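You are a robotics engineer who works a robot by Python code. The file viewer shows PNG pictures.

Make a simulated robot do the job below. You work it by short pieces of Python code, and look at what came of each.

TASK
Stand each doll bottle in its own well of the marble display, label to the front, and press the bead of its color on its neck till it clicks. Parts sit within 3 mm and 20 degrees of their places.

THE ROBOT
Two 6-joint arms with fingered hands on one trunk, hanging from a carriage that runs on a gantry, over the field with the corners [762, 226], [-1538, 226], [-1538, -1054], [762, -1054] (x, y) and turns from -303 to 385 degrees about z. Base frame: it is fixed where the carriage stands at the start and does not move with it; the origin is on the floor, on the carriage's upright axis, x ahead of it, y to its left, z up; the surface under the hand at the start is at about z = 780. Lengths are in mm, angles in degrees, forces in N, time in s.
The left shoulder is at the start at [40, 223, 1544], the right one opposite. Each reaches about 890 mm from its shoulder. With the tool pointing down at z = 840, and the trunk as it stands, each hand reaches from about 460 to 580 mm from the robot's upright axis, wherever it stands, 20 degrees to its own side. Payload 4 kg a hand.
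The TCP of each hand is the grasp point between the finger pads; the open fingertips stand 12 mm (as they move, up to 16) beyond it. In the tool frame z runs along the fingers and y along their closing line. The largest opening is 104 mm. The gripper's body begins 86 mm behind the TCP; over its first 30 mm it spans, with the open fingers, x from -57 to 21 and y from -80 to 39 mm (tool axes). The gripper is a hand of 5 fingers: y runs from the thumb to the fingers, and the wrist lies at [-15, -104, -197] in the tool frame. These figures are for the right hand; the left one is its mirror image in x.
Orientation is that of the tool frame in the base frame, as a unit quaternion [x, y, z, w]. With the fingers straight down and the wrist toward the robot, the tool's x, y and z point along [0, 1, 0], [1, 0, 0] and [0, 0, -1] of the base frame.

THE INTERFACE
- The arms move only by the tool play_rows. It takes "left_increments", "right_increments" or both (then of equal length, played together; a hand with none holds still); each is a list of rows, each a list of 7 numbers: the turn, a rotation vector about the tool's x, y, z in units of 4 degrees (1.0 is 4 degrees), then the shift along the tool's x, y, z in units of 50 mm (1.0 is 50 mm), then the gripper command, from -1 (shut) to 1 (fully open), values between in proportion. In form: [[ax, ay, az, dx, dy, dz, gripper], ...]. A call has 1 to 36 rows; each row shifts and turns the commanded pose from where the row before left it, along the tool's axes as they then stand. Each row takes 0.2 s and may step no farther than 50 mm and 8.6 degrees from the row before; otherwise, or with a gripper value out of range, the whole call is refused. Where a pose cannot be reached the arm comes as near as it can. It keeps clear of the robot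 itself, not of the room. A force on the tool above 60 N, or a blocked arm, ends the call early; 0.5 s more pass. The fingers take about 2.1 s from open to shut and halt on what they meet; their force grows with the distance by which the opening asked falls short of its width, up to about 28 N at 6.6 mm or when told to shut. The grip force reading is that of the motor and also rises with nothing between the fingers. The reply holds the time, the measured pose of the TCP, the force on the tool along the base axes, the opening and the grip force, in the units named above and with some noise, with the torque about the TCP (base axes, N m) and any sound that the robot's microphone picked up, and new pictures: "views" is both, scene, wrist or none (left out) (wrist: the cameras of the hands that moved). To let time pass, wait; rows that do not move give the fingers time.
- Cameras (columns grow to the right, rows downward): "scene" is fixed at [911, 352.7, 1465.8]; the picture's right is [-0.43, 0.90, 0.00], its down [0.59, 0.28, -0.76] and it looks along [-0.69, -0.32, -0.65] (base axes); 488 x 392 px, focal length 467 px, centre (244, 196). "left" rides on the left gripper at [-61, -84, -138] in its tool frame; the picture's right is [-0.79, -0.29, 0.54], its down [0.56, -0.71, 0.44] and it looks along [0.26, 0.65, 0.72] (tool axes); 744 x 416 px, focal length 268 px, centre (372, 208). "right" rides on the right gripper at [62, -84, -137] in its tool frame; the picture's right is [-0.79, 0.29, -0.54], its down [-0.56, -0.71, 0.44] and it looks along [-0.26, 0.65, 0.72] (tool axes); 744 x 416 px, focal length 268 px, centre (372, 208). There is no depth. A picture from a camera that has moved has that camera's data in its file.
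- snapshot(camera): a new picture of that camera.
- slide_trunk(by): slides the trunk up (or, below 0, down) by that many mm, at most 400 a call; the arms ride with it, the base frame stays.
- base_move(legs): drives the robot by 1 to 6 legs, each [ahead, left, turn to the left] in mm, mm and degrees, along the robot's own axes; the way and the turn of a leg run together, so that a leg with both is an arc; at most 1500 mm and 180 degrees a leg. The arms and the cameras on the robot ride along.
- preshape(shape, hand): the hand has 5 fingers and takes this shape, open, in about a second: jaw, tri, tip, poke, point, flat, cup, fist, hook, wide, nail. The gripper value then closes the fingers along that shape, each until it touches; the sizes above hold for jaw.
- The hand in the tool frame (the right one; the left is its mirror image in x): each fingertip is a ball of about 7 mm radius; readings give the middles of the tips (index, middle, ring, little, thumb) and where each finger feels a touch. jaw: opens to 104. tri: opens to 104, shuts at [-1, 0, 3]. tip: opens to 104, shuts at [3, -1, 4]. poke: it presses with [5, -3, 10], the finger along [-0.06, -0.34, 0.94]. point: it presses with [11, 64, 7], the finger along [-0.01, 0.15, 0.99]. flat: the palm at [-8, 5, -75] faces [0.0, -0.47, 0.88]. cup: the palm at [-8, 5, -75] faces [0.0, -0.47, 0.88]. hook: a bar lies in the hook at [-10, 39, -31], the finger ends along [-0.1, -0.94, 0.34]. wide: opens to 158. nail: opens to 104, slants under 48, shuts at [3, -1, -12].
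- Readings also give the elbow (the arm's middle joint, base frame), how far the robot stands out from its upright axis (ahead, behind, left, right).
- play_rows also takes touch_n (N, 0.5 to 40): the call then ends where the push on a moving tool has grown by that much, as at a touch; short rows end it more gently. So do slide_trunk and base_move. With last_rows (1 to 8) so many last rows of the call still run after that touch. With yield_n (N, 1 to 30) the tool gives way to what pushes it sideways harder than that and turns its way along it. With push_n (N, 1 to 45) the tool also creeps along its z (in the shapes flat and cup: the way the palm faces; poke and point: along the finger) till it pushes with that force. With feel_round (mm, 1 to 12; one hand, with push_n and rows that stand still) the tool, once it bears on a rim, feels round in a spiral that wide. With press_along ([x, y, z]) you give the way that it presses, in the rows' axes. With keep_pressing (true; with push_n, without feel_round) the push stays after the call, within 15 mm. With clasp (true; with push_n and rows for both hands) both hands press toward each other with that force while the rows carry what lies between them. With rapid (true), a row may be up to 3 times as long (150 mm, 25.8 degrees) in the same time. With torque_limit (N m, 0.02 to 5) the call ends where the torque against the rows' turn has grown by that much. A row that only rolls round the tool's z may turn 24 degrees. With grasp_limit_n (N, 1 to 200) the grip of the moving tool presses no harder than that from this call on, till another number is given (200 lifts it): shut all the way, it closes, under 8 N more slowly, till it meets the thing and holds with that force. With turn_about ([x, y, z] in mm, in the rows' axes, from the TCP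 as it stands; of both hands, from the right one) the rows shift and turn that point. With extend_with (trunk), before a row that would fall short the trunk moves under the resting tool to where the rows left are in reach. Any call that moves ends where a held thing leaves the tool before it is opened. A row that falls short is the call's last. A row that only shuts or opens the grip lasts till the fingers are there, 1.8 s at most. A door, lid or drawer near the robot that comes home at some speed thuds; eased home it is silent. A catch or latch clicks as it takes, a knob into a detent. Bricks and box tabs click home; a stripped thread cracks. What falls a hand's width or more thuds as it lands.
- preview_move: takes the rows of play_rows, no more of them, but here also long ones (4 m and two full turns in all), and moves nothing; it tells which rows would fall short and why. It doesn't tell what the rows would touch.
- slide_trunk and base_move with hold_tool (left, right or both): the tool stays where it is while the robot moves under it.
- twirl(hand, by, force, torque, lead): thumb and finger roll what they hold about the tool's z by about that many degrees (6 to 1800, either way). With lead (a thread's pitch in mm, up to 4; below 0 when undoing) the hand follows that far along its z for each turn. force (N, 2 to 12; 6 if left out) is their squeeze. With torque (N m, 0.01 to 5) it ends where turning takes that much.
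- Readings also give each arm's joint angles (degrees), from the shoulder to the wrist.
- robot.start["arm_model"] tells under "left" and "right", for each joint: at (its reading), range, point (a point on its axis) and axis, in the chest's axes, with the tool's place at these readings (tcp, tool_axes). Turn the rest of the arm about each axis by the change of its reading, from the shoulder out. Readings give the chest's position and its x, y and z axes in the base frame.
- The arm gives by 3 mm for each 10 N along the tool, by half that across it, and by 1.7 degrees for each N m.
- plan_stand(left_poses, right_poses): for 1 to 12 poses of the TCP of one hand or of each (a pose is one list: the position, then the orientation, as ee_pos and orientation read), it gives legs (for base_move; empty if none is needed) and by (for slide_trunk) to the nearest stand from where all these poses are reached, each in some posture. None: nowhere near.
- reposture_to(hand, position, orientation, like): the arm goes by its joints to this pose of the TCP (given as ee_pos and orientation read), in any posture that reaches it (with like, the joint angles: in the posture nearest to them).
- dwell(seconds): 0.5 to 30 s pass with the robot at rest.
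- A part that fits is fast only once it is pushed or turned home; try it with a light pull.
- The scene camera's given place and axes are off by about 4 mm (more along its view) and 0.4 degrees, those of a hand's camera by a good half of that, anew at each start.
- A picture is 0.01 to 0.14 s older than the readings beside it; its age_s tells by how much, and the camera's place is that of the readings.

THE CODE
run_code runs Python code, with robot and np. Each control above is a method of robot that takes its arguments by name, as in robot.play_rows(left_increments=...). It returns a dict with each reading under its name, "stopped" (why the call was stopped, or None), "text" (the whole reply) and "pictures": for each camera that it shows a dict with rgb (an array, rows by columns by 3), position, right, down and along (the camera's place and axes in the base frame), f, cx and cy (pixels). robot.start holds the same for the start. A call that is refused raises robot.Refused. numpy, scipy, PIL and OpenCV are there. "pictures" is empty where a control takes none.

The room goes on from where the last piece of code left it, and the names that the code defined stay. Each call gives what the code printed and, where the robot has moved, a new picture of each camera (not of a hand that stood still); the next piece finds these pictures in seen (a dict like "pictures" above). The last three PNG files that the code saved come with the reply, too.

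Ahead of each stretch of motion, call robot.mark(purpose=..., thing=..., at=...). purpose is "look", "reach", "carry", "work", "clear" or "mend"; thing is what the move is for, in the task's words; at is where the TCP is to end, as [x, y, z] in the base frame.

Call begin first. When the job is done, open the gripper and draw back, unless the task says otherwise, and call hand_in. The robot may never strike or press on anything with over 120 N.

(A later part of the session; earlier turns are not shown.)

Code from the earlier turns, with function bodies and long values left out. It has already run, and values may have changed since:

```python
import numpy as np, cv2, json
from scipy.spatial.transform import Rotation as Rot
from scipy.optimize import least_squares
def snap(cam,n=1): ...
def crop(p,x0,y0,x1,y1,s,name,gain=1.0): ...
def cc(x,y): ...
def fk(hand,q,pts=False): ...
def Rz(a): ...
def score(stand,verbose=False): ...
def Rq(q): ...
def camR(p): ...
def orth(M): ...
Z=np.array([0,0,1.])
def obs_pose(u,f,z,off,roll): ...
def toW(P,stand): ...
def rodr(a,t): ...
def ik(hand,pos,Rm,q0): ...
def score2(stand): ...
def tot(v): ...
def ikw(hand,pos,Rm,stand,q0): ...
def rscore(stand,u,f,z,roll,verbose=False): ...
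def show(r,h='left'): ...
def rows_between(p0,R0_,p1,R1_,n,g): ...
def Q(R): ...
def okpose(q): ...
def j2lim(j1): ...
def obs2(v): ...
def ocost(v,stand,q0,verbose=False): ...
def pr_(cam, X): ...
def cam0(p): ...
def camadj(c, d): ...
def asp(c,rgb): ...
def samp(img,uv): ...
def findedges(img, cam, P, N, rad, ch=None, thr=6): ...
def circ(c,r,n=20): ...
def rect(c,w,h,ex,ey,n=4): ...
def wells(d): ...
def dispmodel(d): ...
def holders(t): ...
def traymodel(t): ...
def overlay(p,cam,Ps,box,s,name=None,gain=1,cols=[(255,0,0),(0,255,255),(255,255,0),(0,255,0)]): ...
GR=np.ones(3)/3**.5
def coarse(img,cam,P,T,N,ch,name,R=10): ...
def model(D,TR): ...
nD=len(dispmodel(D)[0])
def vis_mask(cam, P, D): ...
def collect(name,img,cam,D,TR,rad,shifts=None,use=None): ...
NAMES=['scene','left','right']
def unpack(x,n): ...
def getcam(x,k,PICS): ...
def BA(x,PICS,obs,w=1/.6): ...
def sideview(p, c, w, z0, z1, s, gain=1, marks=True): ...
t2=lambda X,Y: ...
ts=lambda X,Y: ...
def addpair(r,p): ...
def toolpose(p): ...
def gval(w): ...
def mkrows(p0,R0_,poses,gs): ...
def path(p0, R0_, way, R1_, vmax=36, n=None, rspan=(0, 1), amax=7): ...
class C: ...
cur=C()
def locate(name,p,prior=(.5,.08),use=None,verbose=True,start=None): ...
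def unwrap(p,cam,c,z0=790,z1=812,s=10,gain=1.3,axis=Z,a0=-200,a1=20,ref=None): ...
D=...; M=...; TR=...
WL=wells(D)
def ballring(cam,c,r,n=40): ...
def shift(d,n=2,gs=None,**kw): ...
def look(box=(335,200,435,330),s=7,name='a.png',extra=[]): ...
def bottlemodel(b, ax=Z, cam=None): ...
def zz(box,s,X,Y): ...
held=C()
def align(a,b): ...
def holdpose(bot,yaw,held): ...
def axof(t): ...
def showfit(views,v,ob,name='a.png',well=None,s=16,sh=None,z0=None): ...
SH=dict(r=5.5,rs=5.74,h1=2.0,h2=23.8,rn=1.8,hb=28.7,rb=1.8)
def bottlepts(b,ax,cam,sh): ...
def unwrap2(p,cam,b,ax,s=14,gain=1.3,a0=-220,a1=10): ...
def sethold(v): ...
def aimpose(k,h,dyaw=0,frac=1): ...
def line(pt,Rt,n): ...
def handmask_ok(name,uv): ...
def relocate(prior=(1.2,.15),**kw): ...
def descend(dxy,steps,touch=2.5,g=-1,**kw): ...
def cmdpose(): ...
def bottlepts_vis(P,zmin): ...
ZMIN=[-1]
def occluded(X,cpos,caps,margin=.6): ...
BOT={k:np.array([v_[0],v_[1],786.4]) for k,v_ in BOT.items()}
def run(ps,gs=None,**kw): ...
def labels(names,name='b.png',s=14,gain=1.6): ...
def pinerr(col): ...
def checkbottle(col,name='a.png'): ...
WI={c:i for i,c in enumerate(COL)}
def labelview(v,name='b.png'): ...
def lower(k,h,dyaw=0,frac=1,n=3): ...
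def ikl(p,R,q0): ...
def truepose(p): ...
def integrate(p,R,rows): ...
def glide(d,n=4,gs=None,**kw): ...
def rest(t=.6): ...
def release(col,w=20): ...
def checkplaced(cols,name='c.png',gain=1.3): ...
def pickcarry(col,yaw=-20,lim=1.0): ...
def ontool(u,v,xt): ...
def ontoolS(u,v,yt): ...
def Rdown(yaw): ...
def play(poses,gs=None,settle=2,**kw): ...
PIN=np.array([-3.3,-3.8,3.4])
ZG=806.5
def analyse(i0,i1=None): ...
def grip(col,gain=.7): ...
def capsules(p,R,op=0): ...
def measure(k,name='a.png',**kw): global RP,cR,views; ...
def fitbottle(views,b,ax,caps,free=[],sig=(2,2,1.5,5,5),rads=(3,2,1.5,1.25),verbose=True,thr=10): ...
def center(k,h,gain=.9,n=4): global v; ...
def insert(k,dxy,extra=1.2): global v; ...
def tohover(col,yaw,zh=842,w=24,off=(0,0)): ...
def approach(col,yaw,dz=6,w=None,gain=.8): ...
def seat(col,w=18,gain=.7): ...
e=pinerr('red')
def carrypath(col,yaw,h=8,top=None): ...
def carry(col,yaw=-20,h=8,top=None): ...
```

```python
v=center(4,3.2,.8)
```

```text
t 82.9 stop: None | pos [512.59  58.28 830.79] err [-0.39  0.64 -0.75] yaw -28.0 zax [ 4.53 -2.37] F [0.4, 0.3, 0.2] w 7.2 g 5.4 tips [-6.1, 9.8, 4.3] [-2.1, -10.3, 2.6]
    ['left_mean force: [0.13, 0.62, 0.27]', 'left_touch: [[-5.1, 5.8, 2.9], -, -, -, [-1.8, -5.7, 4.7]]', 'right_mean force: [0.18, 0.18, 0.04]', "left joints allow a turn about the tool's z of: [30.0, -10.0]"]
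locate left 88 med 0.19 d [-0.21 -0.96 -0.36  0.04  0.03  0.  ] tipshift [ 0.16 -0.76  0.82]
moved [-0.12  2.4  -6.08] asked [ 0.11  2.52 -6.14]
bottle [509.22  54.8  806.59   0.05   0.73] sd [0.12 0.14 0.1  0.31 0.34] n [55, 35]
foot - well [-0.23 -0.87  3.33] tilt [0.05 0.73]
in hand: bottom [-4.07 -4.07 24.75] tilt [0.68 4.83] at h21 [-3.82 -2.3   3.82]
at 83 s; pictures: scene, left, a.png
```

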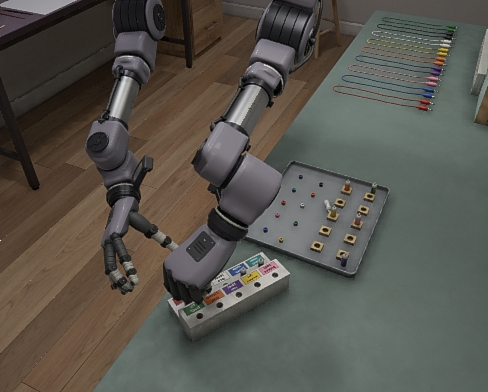

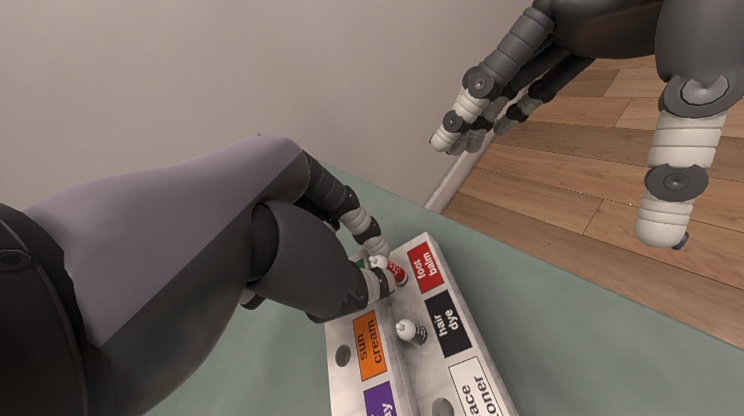

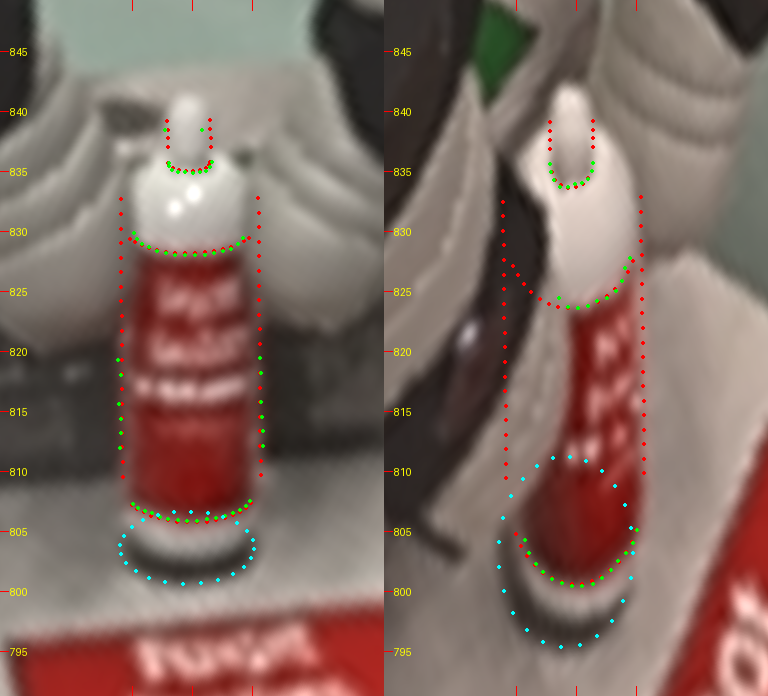

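```python
r=insert(4,[.2,.8])
```

```text
t 84.8 stop: stopped in row 7 (left hand): the force on the tool changed by as much as was asked; the commanded pose now lies on the row's line, as far along as the tool got | pos [512.15  60.44 828.05] err [-0.8   2.12  9.97] yaw -27.9 zax [ 4.66 -2.26] F [0.1, -0.5, 1.4] w 6.2 g 4.5 tips [-6.1, 9.8, 4.3] [-0.6, -11.0, 3.1]
    ['left_touch: [[-4.5, 5.8, 2.8], -, -, -, [-1.9, -5.2, 3.6]]', "left joints allow a turn about the tool's z of: [30.0, -10.0]", "stopped in row 7 (left hand): the force on the tool changed by as much as was asked; the commanded pose now lies on the row's line, as far along as the tool got"]
locate left 86 med 0.23 d [-0.01 -1.94  0.09  0.09  0.11  0.07] tipshift [ 0.68 -1.95  0.86]
moved [ 0.08  0.97 -2.7 ]
bottle [508.94  57.43 804.08   1.72  -2.89] sd [0.13 0.16 0.11 0.32 0.36] n [51, 32]
foot - well [-0.51  1.77  0.81] tilt [ 1.72 -2.89] hand says [-0.11  0.14  0.62]
at 85 s; pictures: scene, a.png
```

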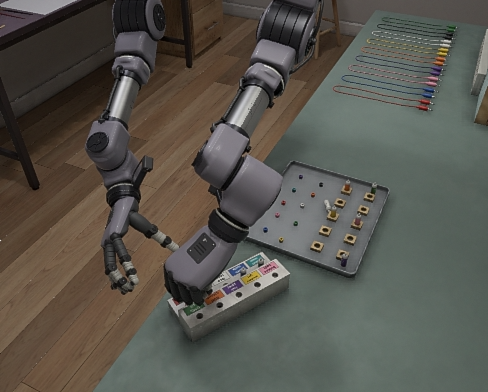

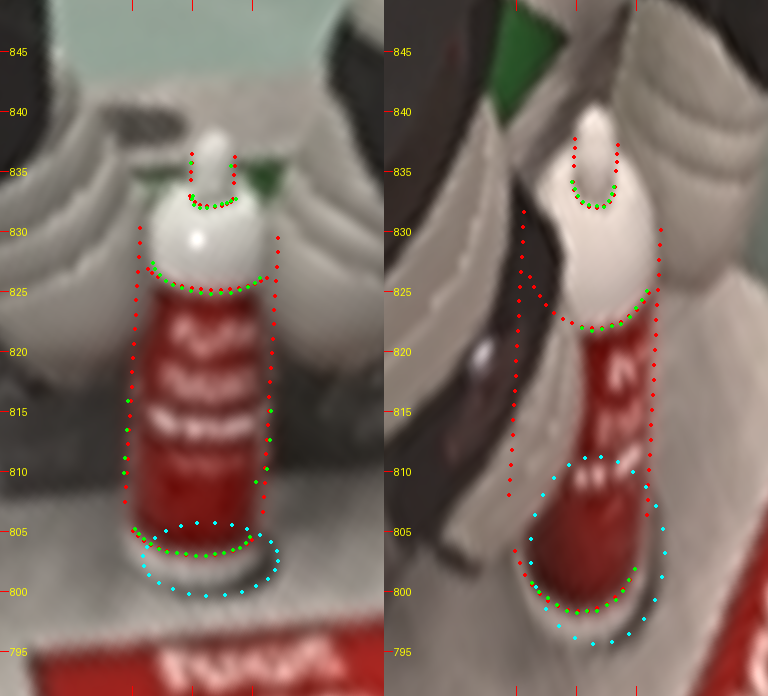

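```python
sethold(v)
r=glide([.55,-1.9,.2],4,-1);v=measure(4)
```

```text
in hand: bottom [-2.82 -5.16 24.46] tilt [-1.6   8.03] at h21 [-3.4  -2.22  3.68]
t 86.0 stop: None | pos [514.05  58.58 826.51] err [ 0.67  1.99 -2.6 ] yaw -27.9 zax [ 4.44 -2.27] F [0.0, -0.3, 0.2] w 6.2 g 5.1 tips [-6.1, 9.8, 4.3] [-0.6, -11.0, 3.1]
    ['left_mean force: [0.2, 0.47, 0.3]', 'left_touch: [[-5.1, 5.9, 4.2], -, -, -, [-1.8, -4.9, 3.8]]', 'right_mean force: [-0.21, -0.24, 0.44]', "left joints allow a turn about the tool's z of: [30.0, -10.0]"]
locate left 84 med 0.19 d [ 0.55 -1.73 -1.11  0.07  0.1   0.02] tipshift [-0.64 -1.93  1.21]
moved [ 0.58 -1.84 -1.19] asked [ 0.55 -1.9   0.2 ]
bottle [509.96  55.24 802.47   0.88  -1.98] sd [0.13 0.15 0.11 0.29 0.35] n [56, 35]
foot - well [ 0.52 -0.42 -0.8 ] tilt [ 0.88 -1.98]
in hand: bottom [-2.86 -4.57 24.95] tilt [-1.34  6.68] at h21 [-3.35 -2.12  4.1 ]
at 86 s; pictures: scene, a.png
```

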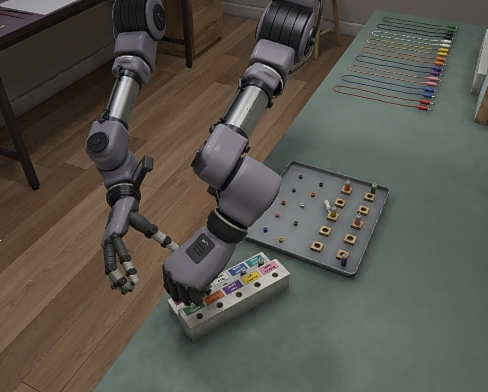

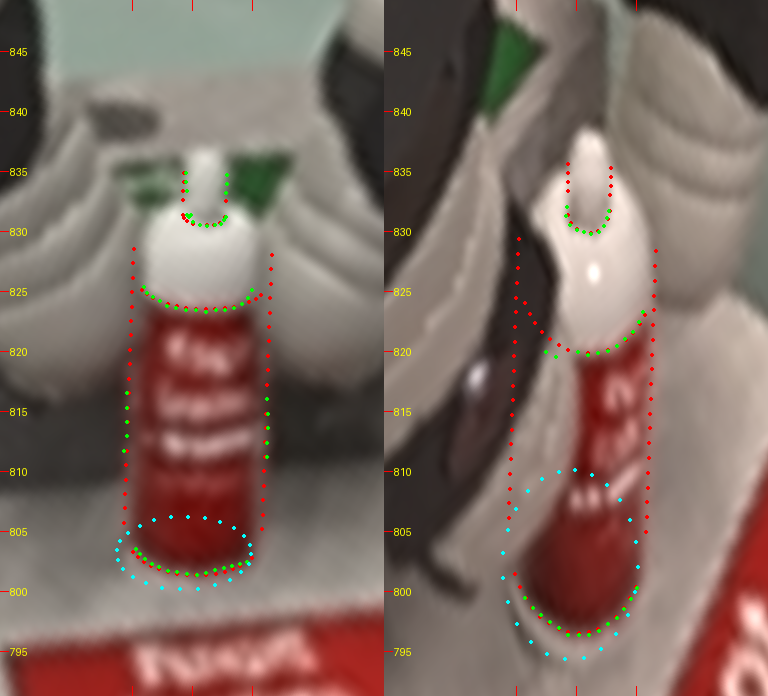

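```python
def descend(dxy,steps,touch=2.5,g=-1,ramp=(.4,.75,1),**kw):
    p0=cur.p.copy();zs=np.cumsum(steps);fr=list(ramp)+[1]*len(zs)
    ps=[(p0+[dxy[0]*f_,dxy[1]*f_,-z],cur.R) for z,f_ in zip(zs,fr)]
    r=play(ps,g,touch_n=touch,**kw);relocate();print('moved',cur.p-p0)
    return r
r=insert(4,[-.6,.8])
```

```text
t 89.2 stop: stopped in row 11 (left hand): the force on the tool changed by as much as was asked; the commanded pose now lies on the row's line, as far along as the tool got | pos [514.68  60.94 819.51] err [1.88 3.49 1.19] yaw -27.9 zax [ 4.5  -2.37] F [-0.1, -1.3, 0.4] w 6.2 g 4.5 tips [-6.1, 9.8, 4.3] [-0.6, -11.0, 3.1]
    ['left_touch: [[-4.7, 5.9, 4.0], -, -, -, [-2.3, -5.7, 4.8]]', "left joints allow a turn about the tool's z of: [30.0, -10.0]", "stopped in row 11 (left hand): the force on the tool changed by as much as was asked; the commanded pose now lies on the row's line, as far along as the tool got"]
locate left 35 med 0.11 d [ 0.47 -0.63  0.49  0.02  0.05  0.02] tipshift [ 0.24 -0.95 -0.33]
moved [ 1.51  3.34 -8.54]
bottle [509.66  55.78 793.29   5.95   4.16] sd [0.29 0.29 0.15 0.64 0.63] n [31, 22]
foot - well [ 0.21  0.12 -9.98] tilt [5.95 4.16] hand says [ 2.06  2.9  -9.34]
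at 89 s; pictures: scene, left, a.png
```

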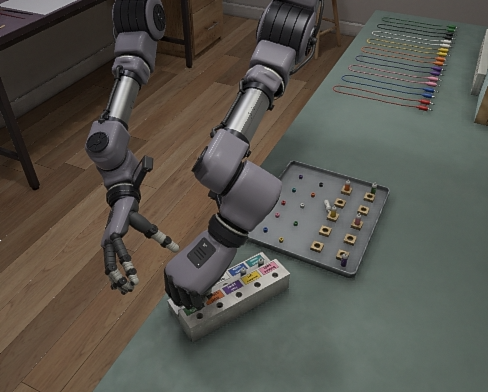

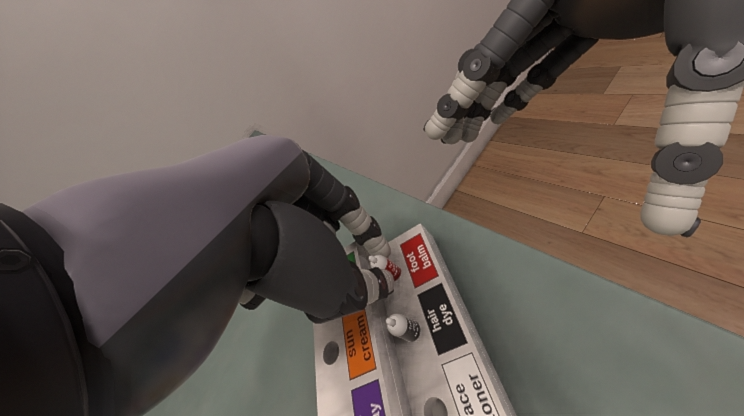

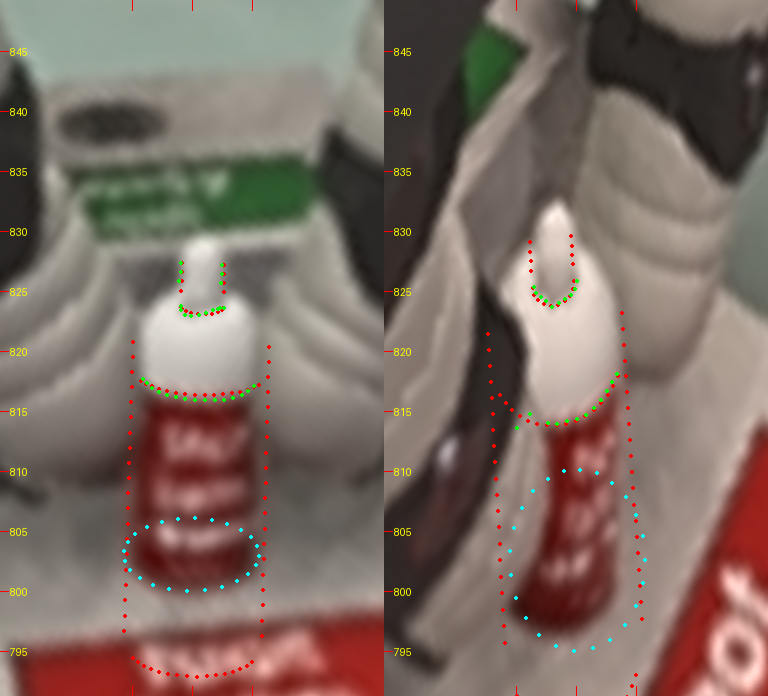

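```python
c0_=camadj(cam0(cur.pic),M[1]);p_,R_=toolpose(cur.pic)
KP=c0_[1].T@(p_-c0_[0]);KR=c0_[1].T@R_
def truepose(p):
    cam=p['cam'];return cam[0]+cam[1]@KP,cam[1]@KR
def locate2(name,p,prior=(1.2,.15),use=None,verbose=True):
    img=p['rgb'].astype(np.float32);c0=camadj(cam0(p),M[NAMES.index(name)]);P=model(D,TR)[0];sig=np.repeat(prior,3)
    best=None
    for du in (-3,-1.5,0,1.5,3):
        for dv in (-3,-1.5,0,1.5,3):
            d=np.array([du*.65,dv*.65,0,0,0,0]);ii,uv,n=collect(name,img,camadj(c0,d),D,TR,1.25,use=use)
            if best is None or len(ii)>best[0]: best=(len(ii),d)
    d=best[1]
    for rad in [2.25,1.5,1.25]:
        ii,uv,n=collect(name,img,camadj(c0,d),D,TR,rad,use=use)
        def f(d):
            e=((pr_(camadj(c0,d),P[ii])-uv)*n).sum(1)
            return np.r_[np.sign(e)*np.sqrt(.16*np.log1p(e*e/.16))/.5,d/sig]
        d=least_squares(f,d).x
    cam=camadj(c0,d);e=((pr_(cam,P[ii])-uv)*n).sum(1)
    tip=c0[0]+c0[1]@np.array([0,38,170.]);sh=cam[0]+cam[1]@np.array([0,38,170.])-tip
    if verbose: print('locate',name,len(e),'med',np.median(np.abs(e)).round(2),'tipshift',sh)
    p['cam']=cam;p['shift']=sh
    return cam
def relocate(**kw):
    cur.cam=locate2('left',cur.pic,**kw);cur.p,cur.R=truepose(cur.pic);return cur.cam
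relocate();print(cur.p)
def seated(k):
    global v
    RP=snap('right',6);cR=locate('right',RP,verbose=False);vw=[(RP,cR),(cur.pic,cur.cam)];bb=cur.p+cur.R@held.b
    v,ob,sh=fitbottle(vw,np.r_[WL[k][:2],bb[2]],Z,capsules(cur.p,cur.R),sig=(.3,.3,2,4,4));print('foot - well',v[:3]-WL[k],'tilt',v[3:5],'hand says',bb-WL[k])
    showfit(vw,v,ob,'a.png',well=WL[k],s=12,z0=WL[k][2]-12)
seated(4)
ii,uv,n=collect('left',cur.pic['rgb'].astype(np.float32),cur.cam,D,TR,1.25)
overlay(cur.pic,cur.cam,[model(D,TR)[0][:nD],uv],(310,210,500,416),5,'b.png');
```

```text
locate left 85 med 0.22 tipshift [-0.82 -2.59 -0.15]
[513.85  58.35 819.36]
bottle [509.54  55.71 794.33   2.67   0.72] sd [0.29 0.29 0.13 0.62 0.62] n [31, 21]
foot - well [ 0.09  0.04 -8.93] tilt [2.67 0.72] hand says [ 0.97  1.24 -9.15]
at 89 s; pictures: a.png, b.png
```

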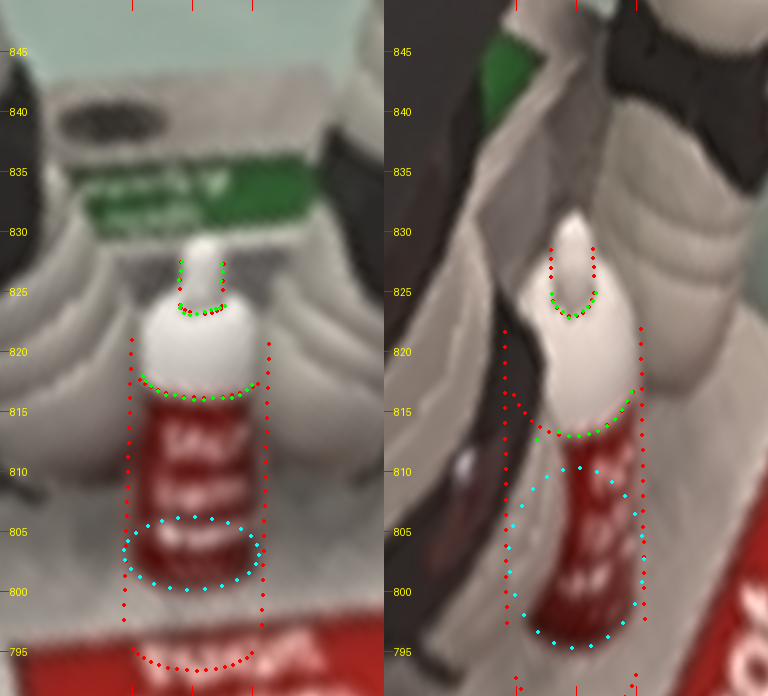

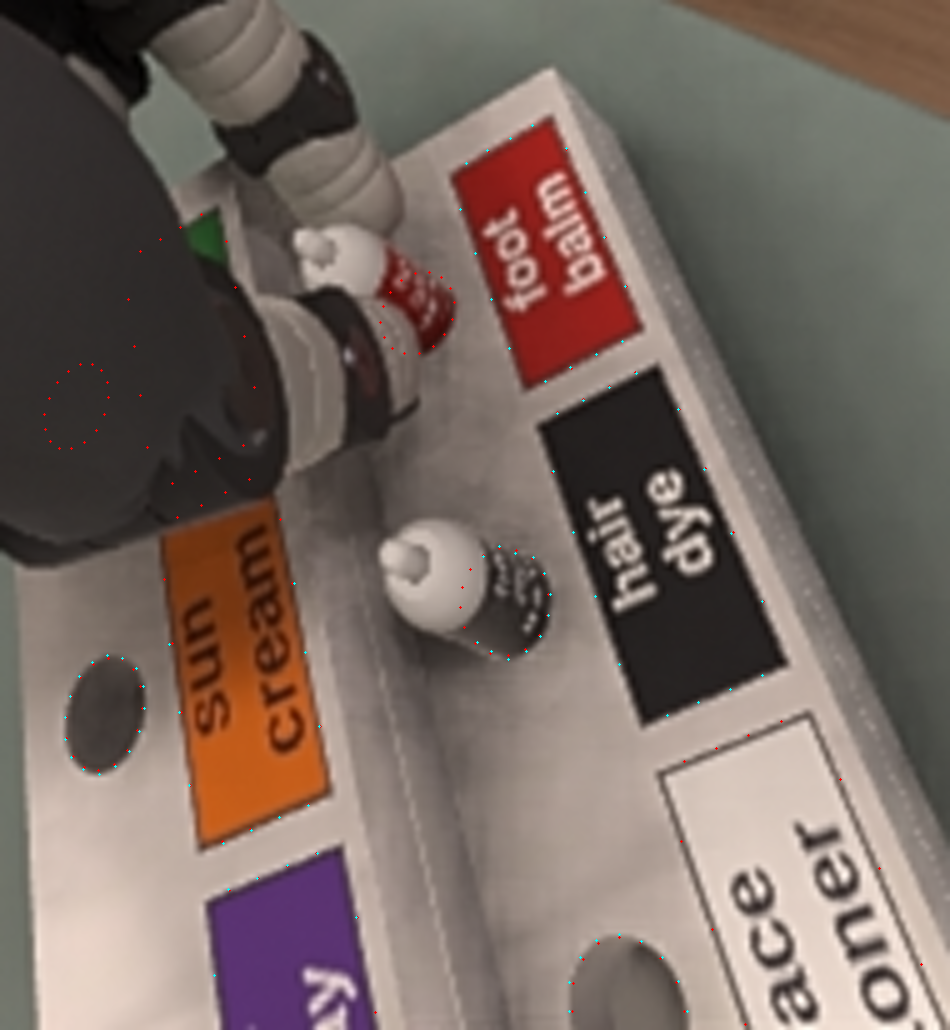

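```python
release('red')
r=tohover('yellow',6)
labels(['yellow','pink','purple'],gain=1.4,s=16)
checkplaced(['black','red'])
crop(cur.pic,330,180,600,416,4,'a.png',1.2);
```

```text
t 90.7 stop: None | pos [514.72  60.96 819.34] err [ 0.87  2.6  -0.02] yaw -27.9 zax [ 4.51 -2.36] F [0.0, -0.2, -0.8] w 19.7 g 0.0 tips [-6.6, 15.5, 3.7] [0.3, -17.9, 2.6]
    ['left_mean force: [-0.05, 0.02, 0.25]', 'right_mean force: [0.0, 0.0, -0.04]', "left joints allow a turn about the tool's z of: [30.0, -10.0]"]
locate left 81 med 0.19 tipshift [-0.87 -2.69 -0.19]
moved [-0.01 -0.09 -0.2 ] asked [0 0 0]
t 94.2 stop: None | pos [177.45 217.35 845.27] err [-1.83  3.74 -0.38] yaw 6.0 zax [4.36 0.42] F [-0.7, -0.3, -0.5] w 23.1 g 0.1 tips [-7.5, 18.3, 3.5] [0.3, -20.0, 3.3]
    ['left_mean force: [-0.32, -0.08, -0.28]', 'right_mean force: [0.1, -0.07, 0.23]', "left joints allow a turn about the tool's z of: [130.0, -70.0]"]
locate left 378 med 0.15 tipshift [ 0.27 -0.64 -0.53]
true err [-1.56  3.1  -0.92]
black foot - well [-0.   -0.01 -8.98] tilt [-0.55 -0.46]
red foot - well [-0.02  0.03 -8.92] tilt [-0.63  0.07]
at 94 s; pictures: scene, left, b.png, c.png, a.png
```

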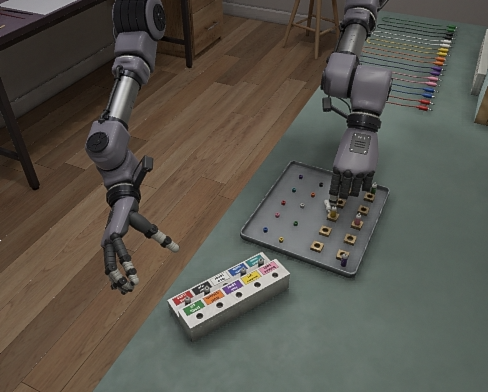

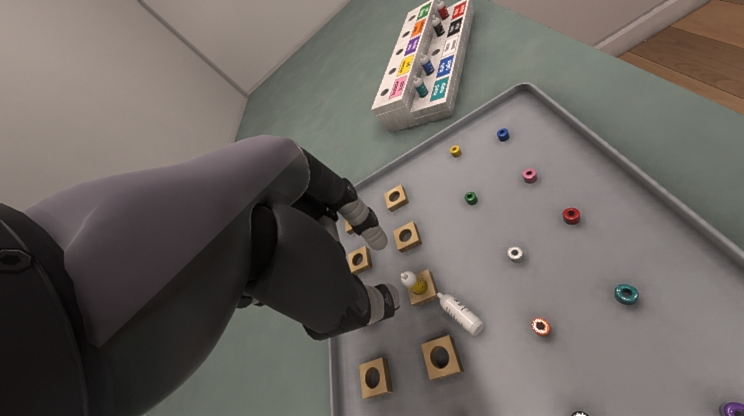

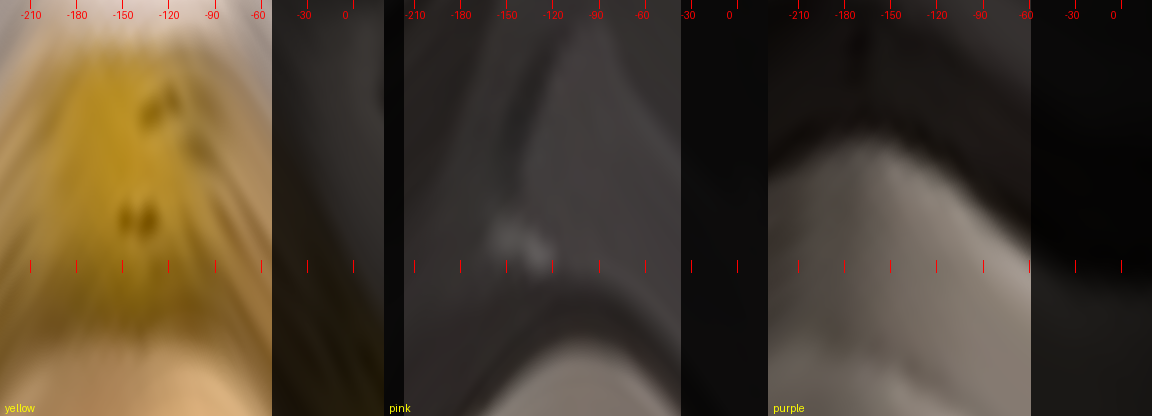

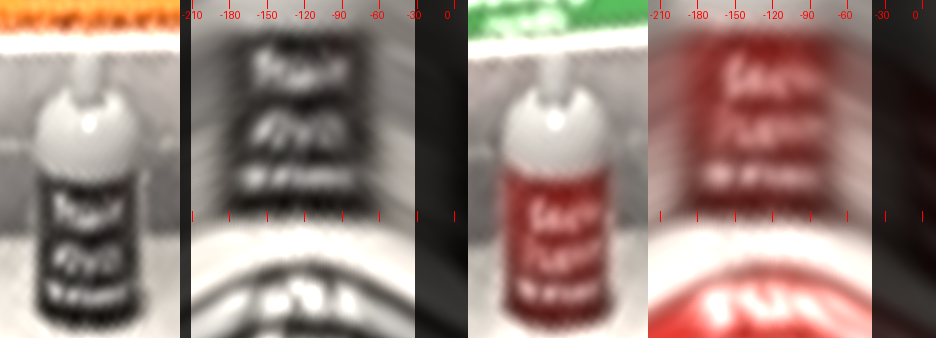

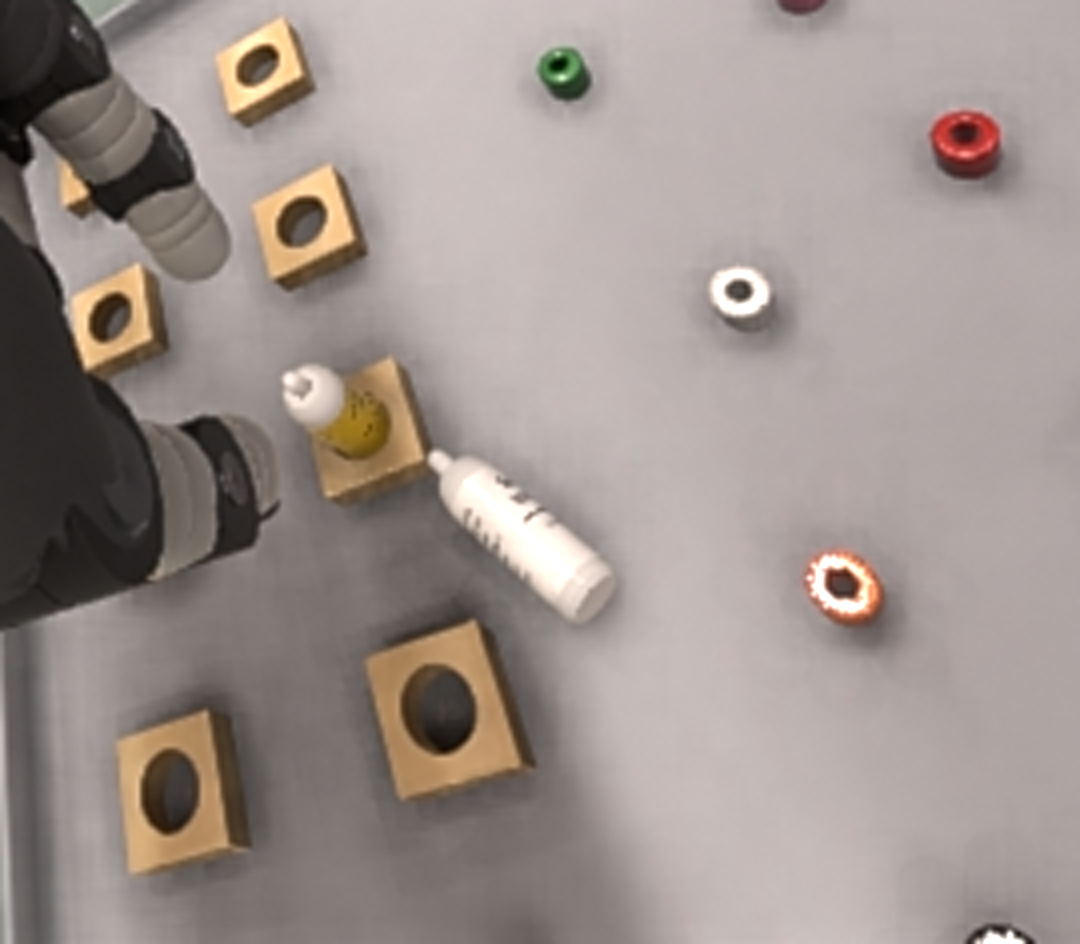

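```python
LY=cur.pic
def inhand_from_left(col):
    ZMIN[0]=793
    v,ob,sh=fitbottle([(cur.pic,cur.cam)],BOT[col],Z,capsules(cur.p,cur.R),sig=(.6,.6,.1,3,3),rads=(4,2.5,1.5,1.25))
    ax=axof(v[3:5]);hgt=(cur.p+cur.R@PIN)[2]-786.4;pc=cur.R.T@(v[:3]+ax*hgt-cur.p)
    a=.5*(cur.R.T@ax)+.5*np.array([0,.06,-1]);a/=np.linalg.norm(a)
    held.a=a;held.b=pc-a*hgt;print('pinched at',pc,'tilt',np.degrees(a[:2]))
    look(s=6,name='c.png',extra=[bottlepts(v[:3],ax,cur.cam,SH)[0]]);return pc
def pick(col,yaw):
    ZMIN[0]=793
    approach(col,yaw);print(pinerr(col));vv=checkbottle(col);labels([col],s=16)
    if np.linalg.norm((vv[:3]-BOT[col])[:2])>1: print('bottle not where assumed');return False
    seat(col);e=pinerr(col)
    if not(np.linalg.norm(e[:2])<2 and abs(e[2])<2): return False
    ok=grip(col);pc=inhand_from_left(col)
    return cur.r['left_grasp_force']>2.5 and cur.r['left_grip_width']>3 and -5.2<pc[0]<-1.5
ok=pick('yellow',6);print(ok)
```

```text
t 95.7 stop: None | pos [179.21 212.94 815.45] err [-0.07 -0.67 -0.7 ] yaw 5.9 zax [3.84 0.22] F [0.3, 0.4, 0.6] w 23.1 g 0.0 tips [-7.5, 18.3, 3.5] [0.3, -20.0, 3.3]
    ['left_mean force: [0.62, 0.23, -0.04]', 'right_mean force: [0.08, 0.31, 0.4]', "left joints allow a turn about the tool's z of: [150.0, -80.0]"]
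locate left 286 med 0.14 tipshift [ 1.09 -0.8   0.07]
true err [ 1.02 -1.48 -0.63]
[-1.01  1.48 -5.39]
bottle [175.75 209.89 786.4   -0.    -0.  ] sd [0.09 0.09 0.05 0.05 0.05] n [28]
yellow seen - assumed [-0.34 -0.07 -0.  ]
t 96.8 stop: None | pos [178.55 211.55 809.49] err [-1.05 -1.62 -0.65] yaw 6.0 zax [3.76 0.19] F [0.0, -0.2, 0.9] w 19.2 g 0.1 tips [-6.9, 15.0, 3.7] [0.3, -17.1, 2.7]
    ["left joints allow a turn about the tool's z of: [150.0, -170.0]"]
locate left 276 med 0.13 tipshift [0.17 0.9  0.23]
pinch err [0.58 1.17 0.42]
t 98.6 stop: None | pos [177.28 213.69 810.53] err [-1.84  0.43  0.52] yaw 6.0 zax [3.77 0.21] F [0.2, -0.7, 0.4] w 11.4 g 5.0 tips [-5.8, 8.6, 2.5] [-0.5, -12.0, 2.0]
    ['left_mean force: [-0.09, 0.05, 0.09]', 'left_touch: [[-4.1, 3.4, 2.6], -, -, -, [-1.6, -5.4, 3.0]]', 'right_mean force: [0.0, 0.01, 0.03]', "left joints allow a turn about the tool's z of: [150.0, -170.0]"]
locate left 277 med 0.15 tipshift [ 2.01  0.01 -0.86]
pinch err [-0.08  0.03 -0.46]
grip ok False pinch height 19.639580291828338
bottle [176.03 210.06 786.4   -0.26   0.93] sd [0.55 0.52 0.1  1.1  1.08] n [21]
pinched at [-2.95 -3.91  3.39] tilt [0.39 3.57]
True
at 99 s; pictures: scene, left, a.png, b.png, c.png
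```

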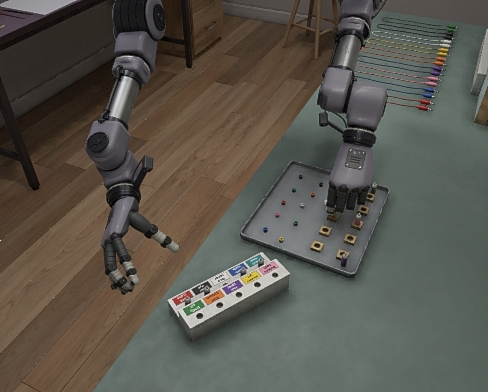

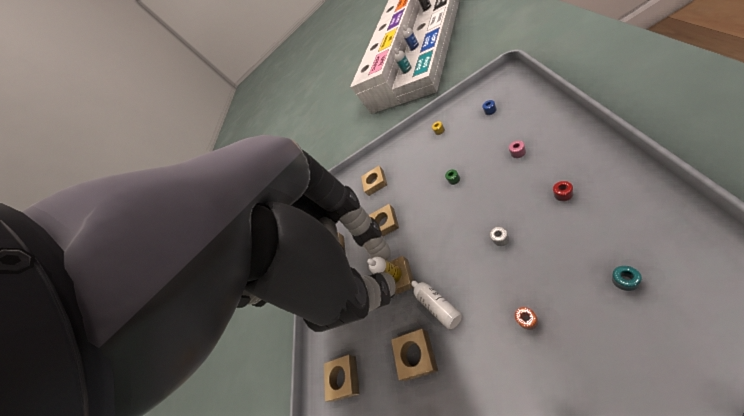

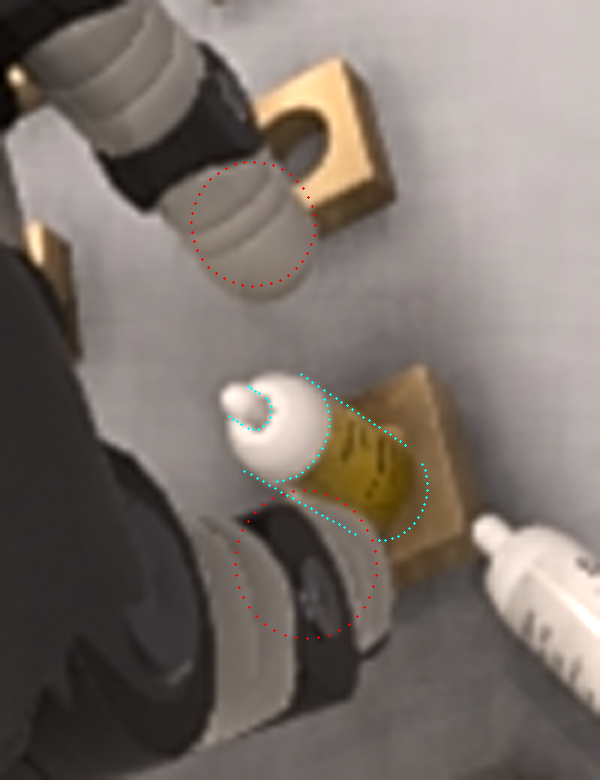

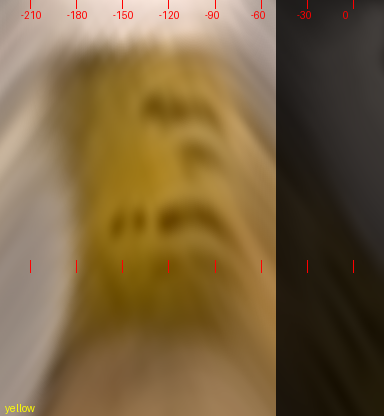

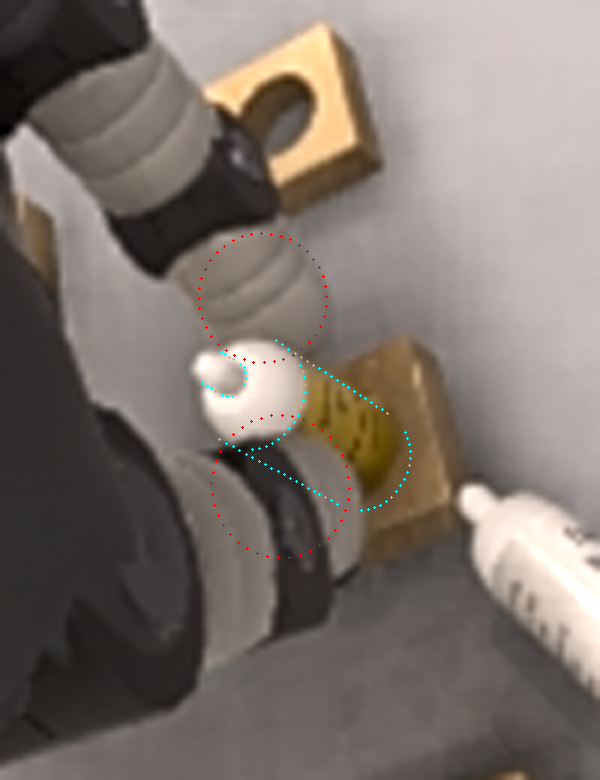

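```python
def carrypath(col,yaw,h=8,top=None,pre=(0,1.8,-.5)):
    k=WI[col];pt,Rt=holdpose(WL[k]+[0,0,h]+pre,yaw,held);p0=cur.p.copy()
    top=top or (864 if k<5 else 882);dirn=(pt-p0)*[1,1,0];L_=np.linalg.norm(dirn);dirn/=L_
    zt=lambda P,z:np.r_[P[:2],z]
    way=[p0+[0,0,22],zt(p0+dirn*6,852),zt(p0+dirn*35,863),zt(pt-dirn*40,top),zt(pt-dirn*7,top-9),pt+[0,0,10],pt]
    return path(cur.p,cur.R,way,Rt,vmax=40,rspan=(.15,.8))
v=carry('yellow',-22)
```

```text
t 101.7 stop: None | pos [437.43 153.55 854.26] err [0.07 0.28 0.11] yaw -21.6 zax [ 3.48 -0.91] F [-0.9, -1.2, 0.0] w 10.6 g 5.4 tips [-5.8, 8.6, 2.5] [-0.5, -12.0, 2.0]
    ['left_mean force: [0.4, 0.28, 0.09]', 'left_touch: [[-4.4, 4.3, 2.9], -, -, -, [-1.7, -5.4, 2.9]]', 'right_mean force: [-0.65, 0.26, 0.29]', "left joints allow a turn about the tool's z of: [80.0, -40.0]"]
locate left 264 med 0.16 tipshift [ 0.21 -1.48  0.89]
true err [ 0.28 -1.2   1.  ]
bottle [432.   150.19 832.45   1.71   1.03] sd [0.15 0.19 0.07 0.36 0.43] n [37, 33]
foot - well [-0.84  0.04  9.09] tilt [1.71 1.03]
in hand: bottom [-3.97 -5.96 22.35] tilt [1.96 4.8 ] at h21 [-3.25 -4.2   1.44]
at 102 s; pictures: scene, left, a.png, b.png
```

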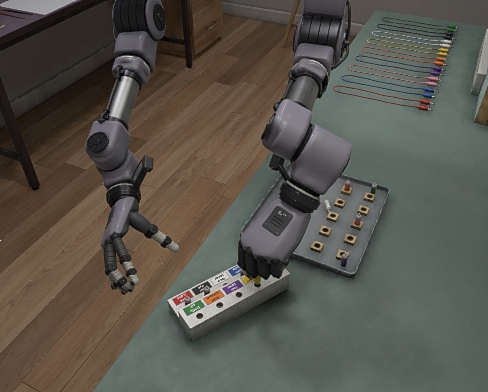

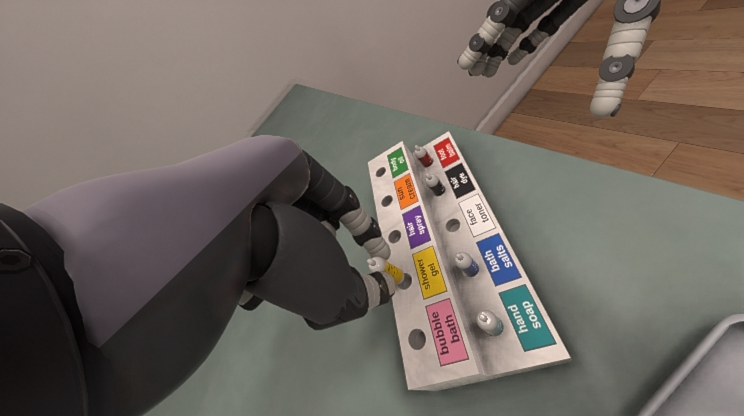

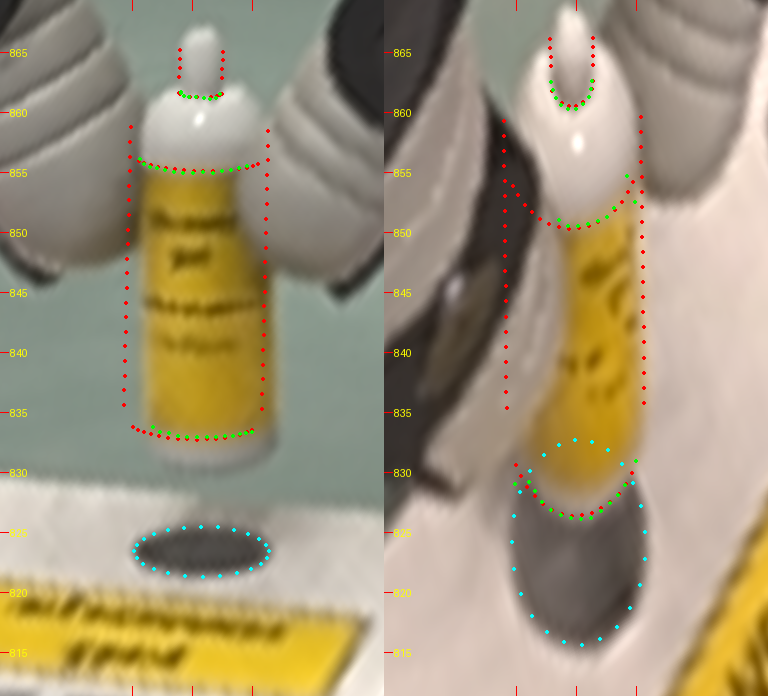

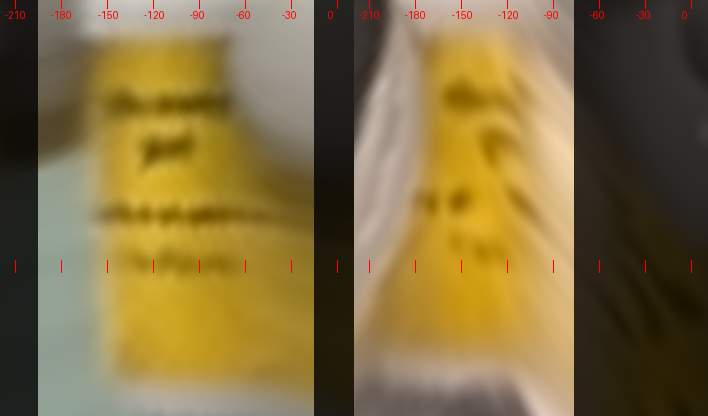

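```python
BANDC=dict(teal=(30,115,115),blue=(35,70,150),red=(150,25,25),yellow=(190,150,30),pink=(200,110,140),purple=(95,45,130),orange=(210,105,40),green=(40,115,50))
def fitbottle(views,b,ax,caps,free=[],sig=(2,2,1.5,5,5),rads=(4,2.5,1.5,1.25),verbose=True,thr=10,col=None):
    col=col or CURCOL[0]
    v0=np.r_[b,np.degrees(np.arctan(ax[:2]/ax[2]))];S=dict(SH);chv=None
    if col in BANDC:
        c=np.array(BANDC[col],float);c-=c.mean();chv=-c/np.linalg.norm(c);S['rs']=5.4
    v=np.r_[v0,[S[k] for k in free]]
    def shp(v): return dict(S,**dict(zip(free,v[5:])))
    for it,rad in enumerate(rads):
        ob=[]
        for p,cam in views:
            P,T,N,K=bottlepts(v[:3],axof(v[3:5]),cam,shp(v));img=p['rgb'].astype(np.float32)
            uv,n,ok,bb_=findedges(img,cam,(P,T),N,rad,None,thr=thr)
            uv2,n2,ok2,_=findedges(img,cam,(P,T),N,rad,np.tile(GR,(len(P),1)),thr=thr*.7)
            m=(K==4)|(((K==1)|(K==2))&(col=='black'));uv[m]=uv2[m];ok[m]=ok2[m]
            if chv is not None:
                uv2,n2,ok2,_=findedges(img,cam,(P,T),N,rad,np.tile(chv,(len(P),1)),thr=7)
                m=K<3;uv[m]=uv2[m];ok[m]=ok2[m]
            ok&=~occluded(P,cam[0],caps,.3);off=((uv-pr_(cam,P))*n).sum(1)
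            for k in (0,3):
                i=np.where(K==k)[0];both=ok[i[::2]]&ok[i[1::2]]&(np.abs(off[i[::2]]+off[i[1::2]])<(1.3 if k==0 and chv is not None else .7));ok[i[::2]]=both;ok[i[1::2]]=both
            if (cam[0][2]-b[2])>np.linalg.norm((cam[0]-b)[:2]): ok&=(K!=3)
            ob.append((uv,n,ok))
        def f(v):
            res=[(v[:5]-v0)/sig,(v[5:]-[S[k] for k in free])/.5]
            for (p,cam),(uv,n,ok) in zip(views,ob):
                P=bottlepts(v[:3],axof(v[3:5]),cam,shp(v))[0];e=((pr_(cam,P)-uv)*n).sum(1)[ok];c=(rad*.35)**2
                res.append(np.sign(e)*np.sqrt(c*np.log1p(e*e/c))/.4)
            return np.concatenate(res)
        s=least_squares(f,v);v=s.x
    sd=np.sqrt(np.diag(np.linalg.inv(s.jac.T@s.jac)))
    if verbose: print('bottle',v,'sd',sd[:5],'n',[int(o[2].sum()) for o in ob])
    return v,ob,shp(v)
CURCOL=['yellow']
held.a=np.array([0,.06,-1]);held.a/=np.linalg.norm(held.a);held.b=np.array([-3,-3.9,3.4])-held.a*19.6
v=measure(6,free=['rs','h2']);labelview(v)
```

```text
bottle [433.85 150.56 832.47  -1.9    0.33   5.3   23.67] sd [0.08 0.15 0.07 0.27 0.37] n [52, 31]
foot - well [1.01 0.42 9.11] tilt [-1.9   0.33]
in hand: bottom [-2.95 -4.38 22.43] tilt [-0.02  1.7 ] at h21 [-2.95 -3.76  1.44]
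at 102 s; pictures: a.png, b.png
```

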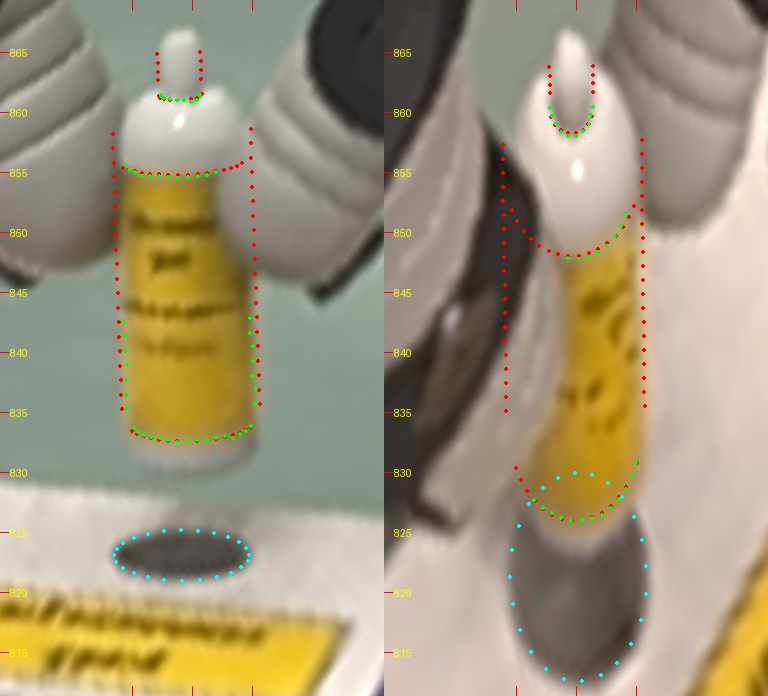

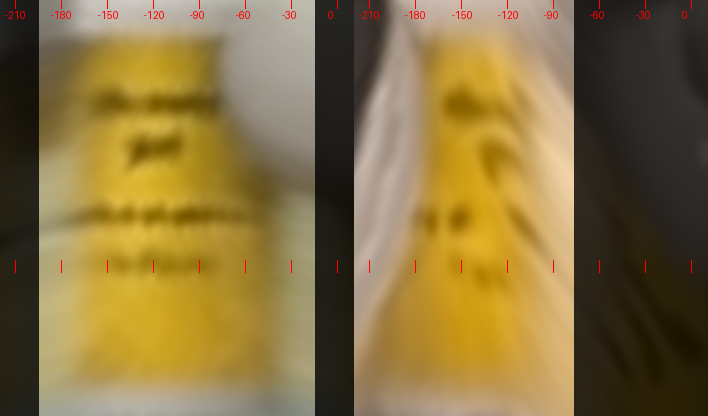

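```python
v=center(6,2.8,.8)
```

```text
t 103.0 stop: None | pos [436.58 152.78 848.35] err [-0.25  1.04 -0.49] yaw -21.5 zax [ 3.43 -0.96] F [0.1, -1.1, 0.5] w 10.6 g 4.9 tips [-5.8, 8.6, 2.5] [-0.5, -12.0, 2.0]
    ['left_mean force: [0.23, 0.13, 0.13]', 'left_touch: [[-4.4, 3.6, 2.9], -, -, -, [-1.9, -5.3, 2.9]]', 'right_mean force: [0.18, -0.16, -0.03]', "left joints allow a turn about the tool's z of: [80.0, -40.0]"]
locate left 255 med 0.15 tipshift [ 0.29 -1.08 -0.04]
moved [-0.76 -0.37 -6.85] asked [-0.81 -0.34 -6.31]
bottle [433.09 150.39 825.65  -1.95  -0.17] sd [0.08 0.16 0.07 0.27 0.36] n [52, 32]
foot - well [0.25 0.25 2.29] tilt [-1.95 -0.17]
in hand: bottom [-2.74 -4.44 22.41] tilt [-0.55  1.81] at h21 [-2.94 -3.77  1.42]
at 103 s; pictures: scene, left, a.png
```

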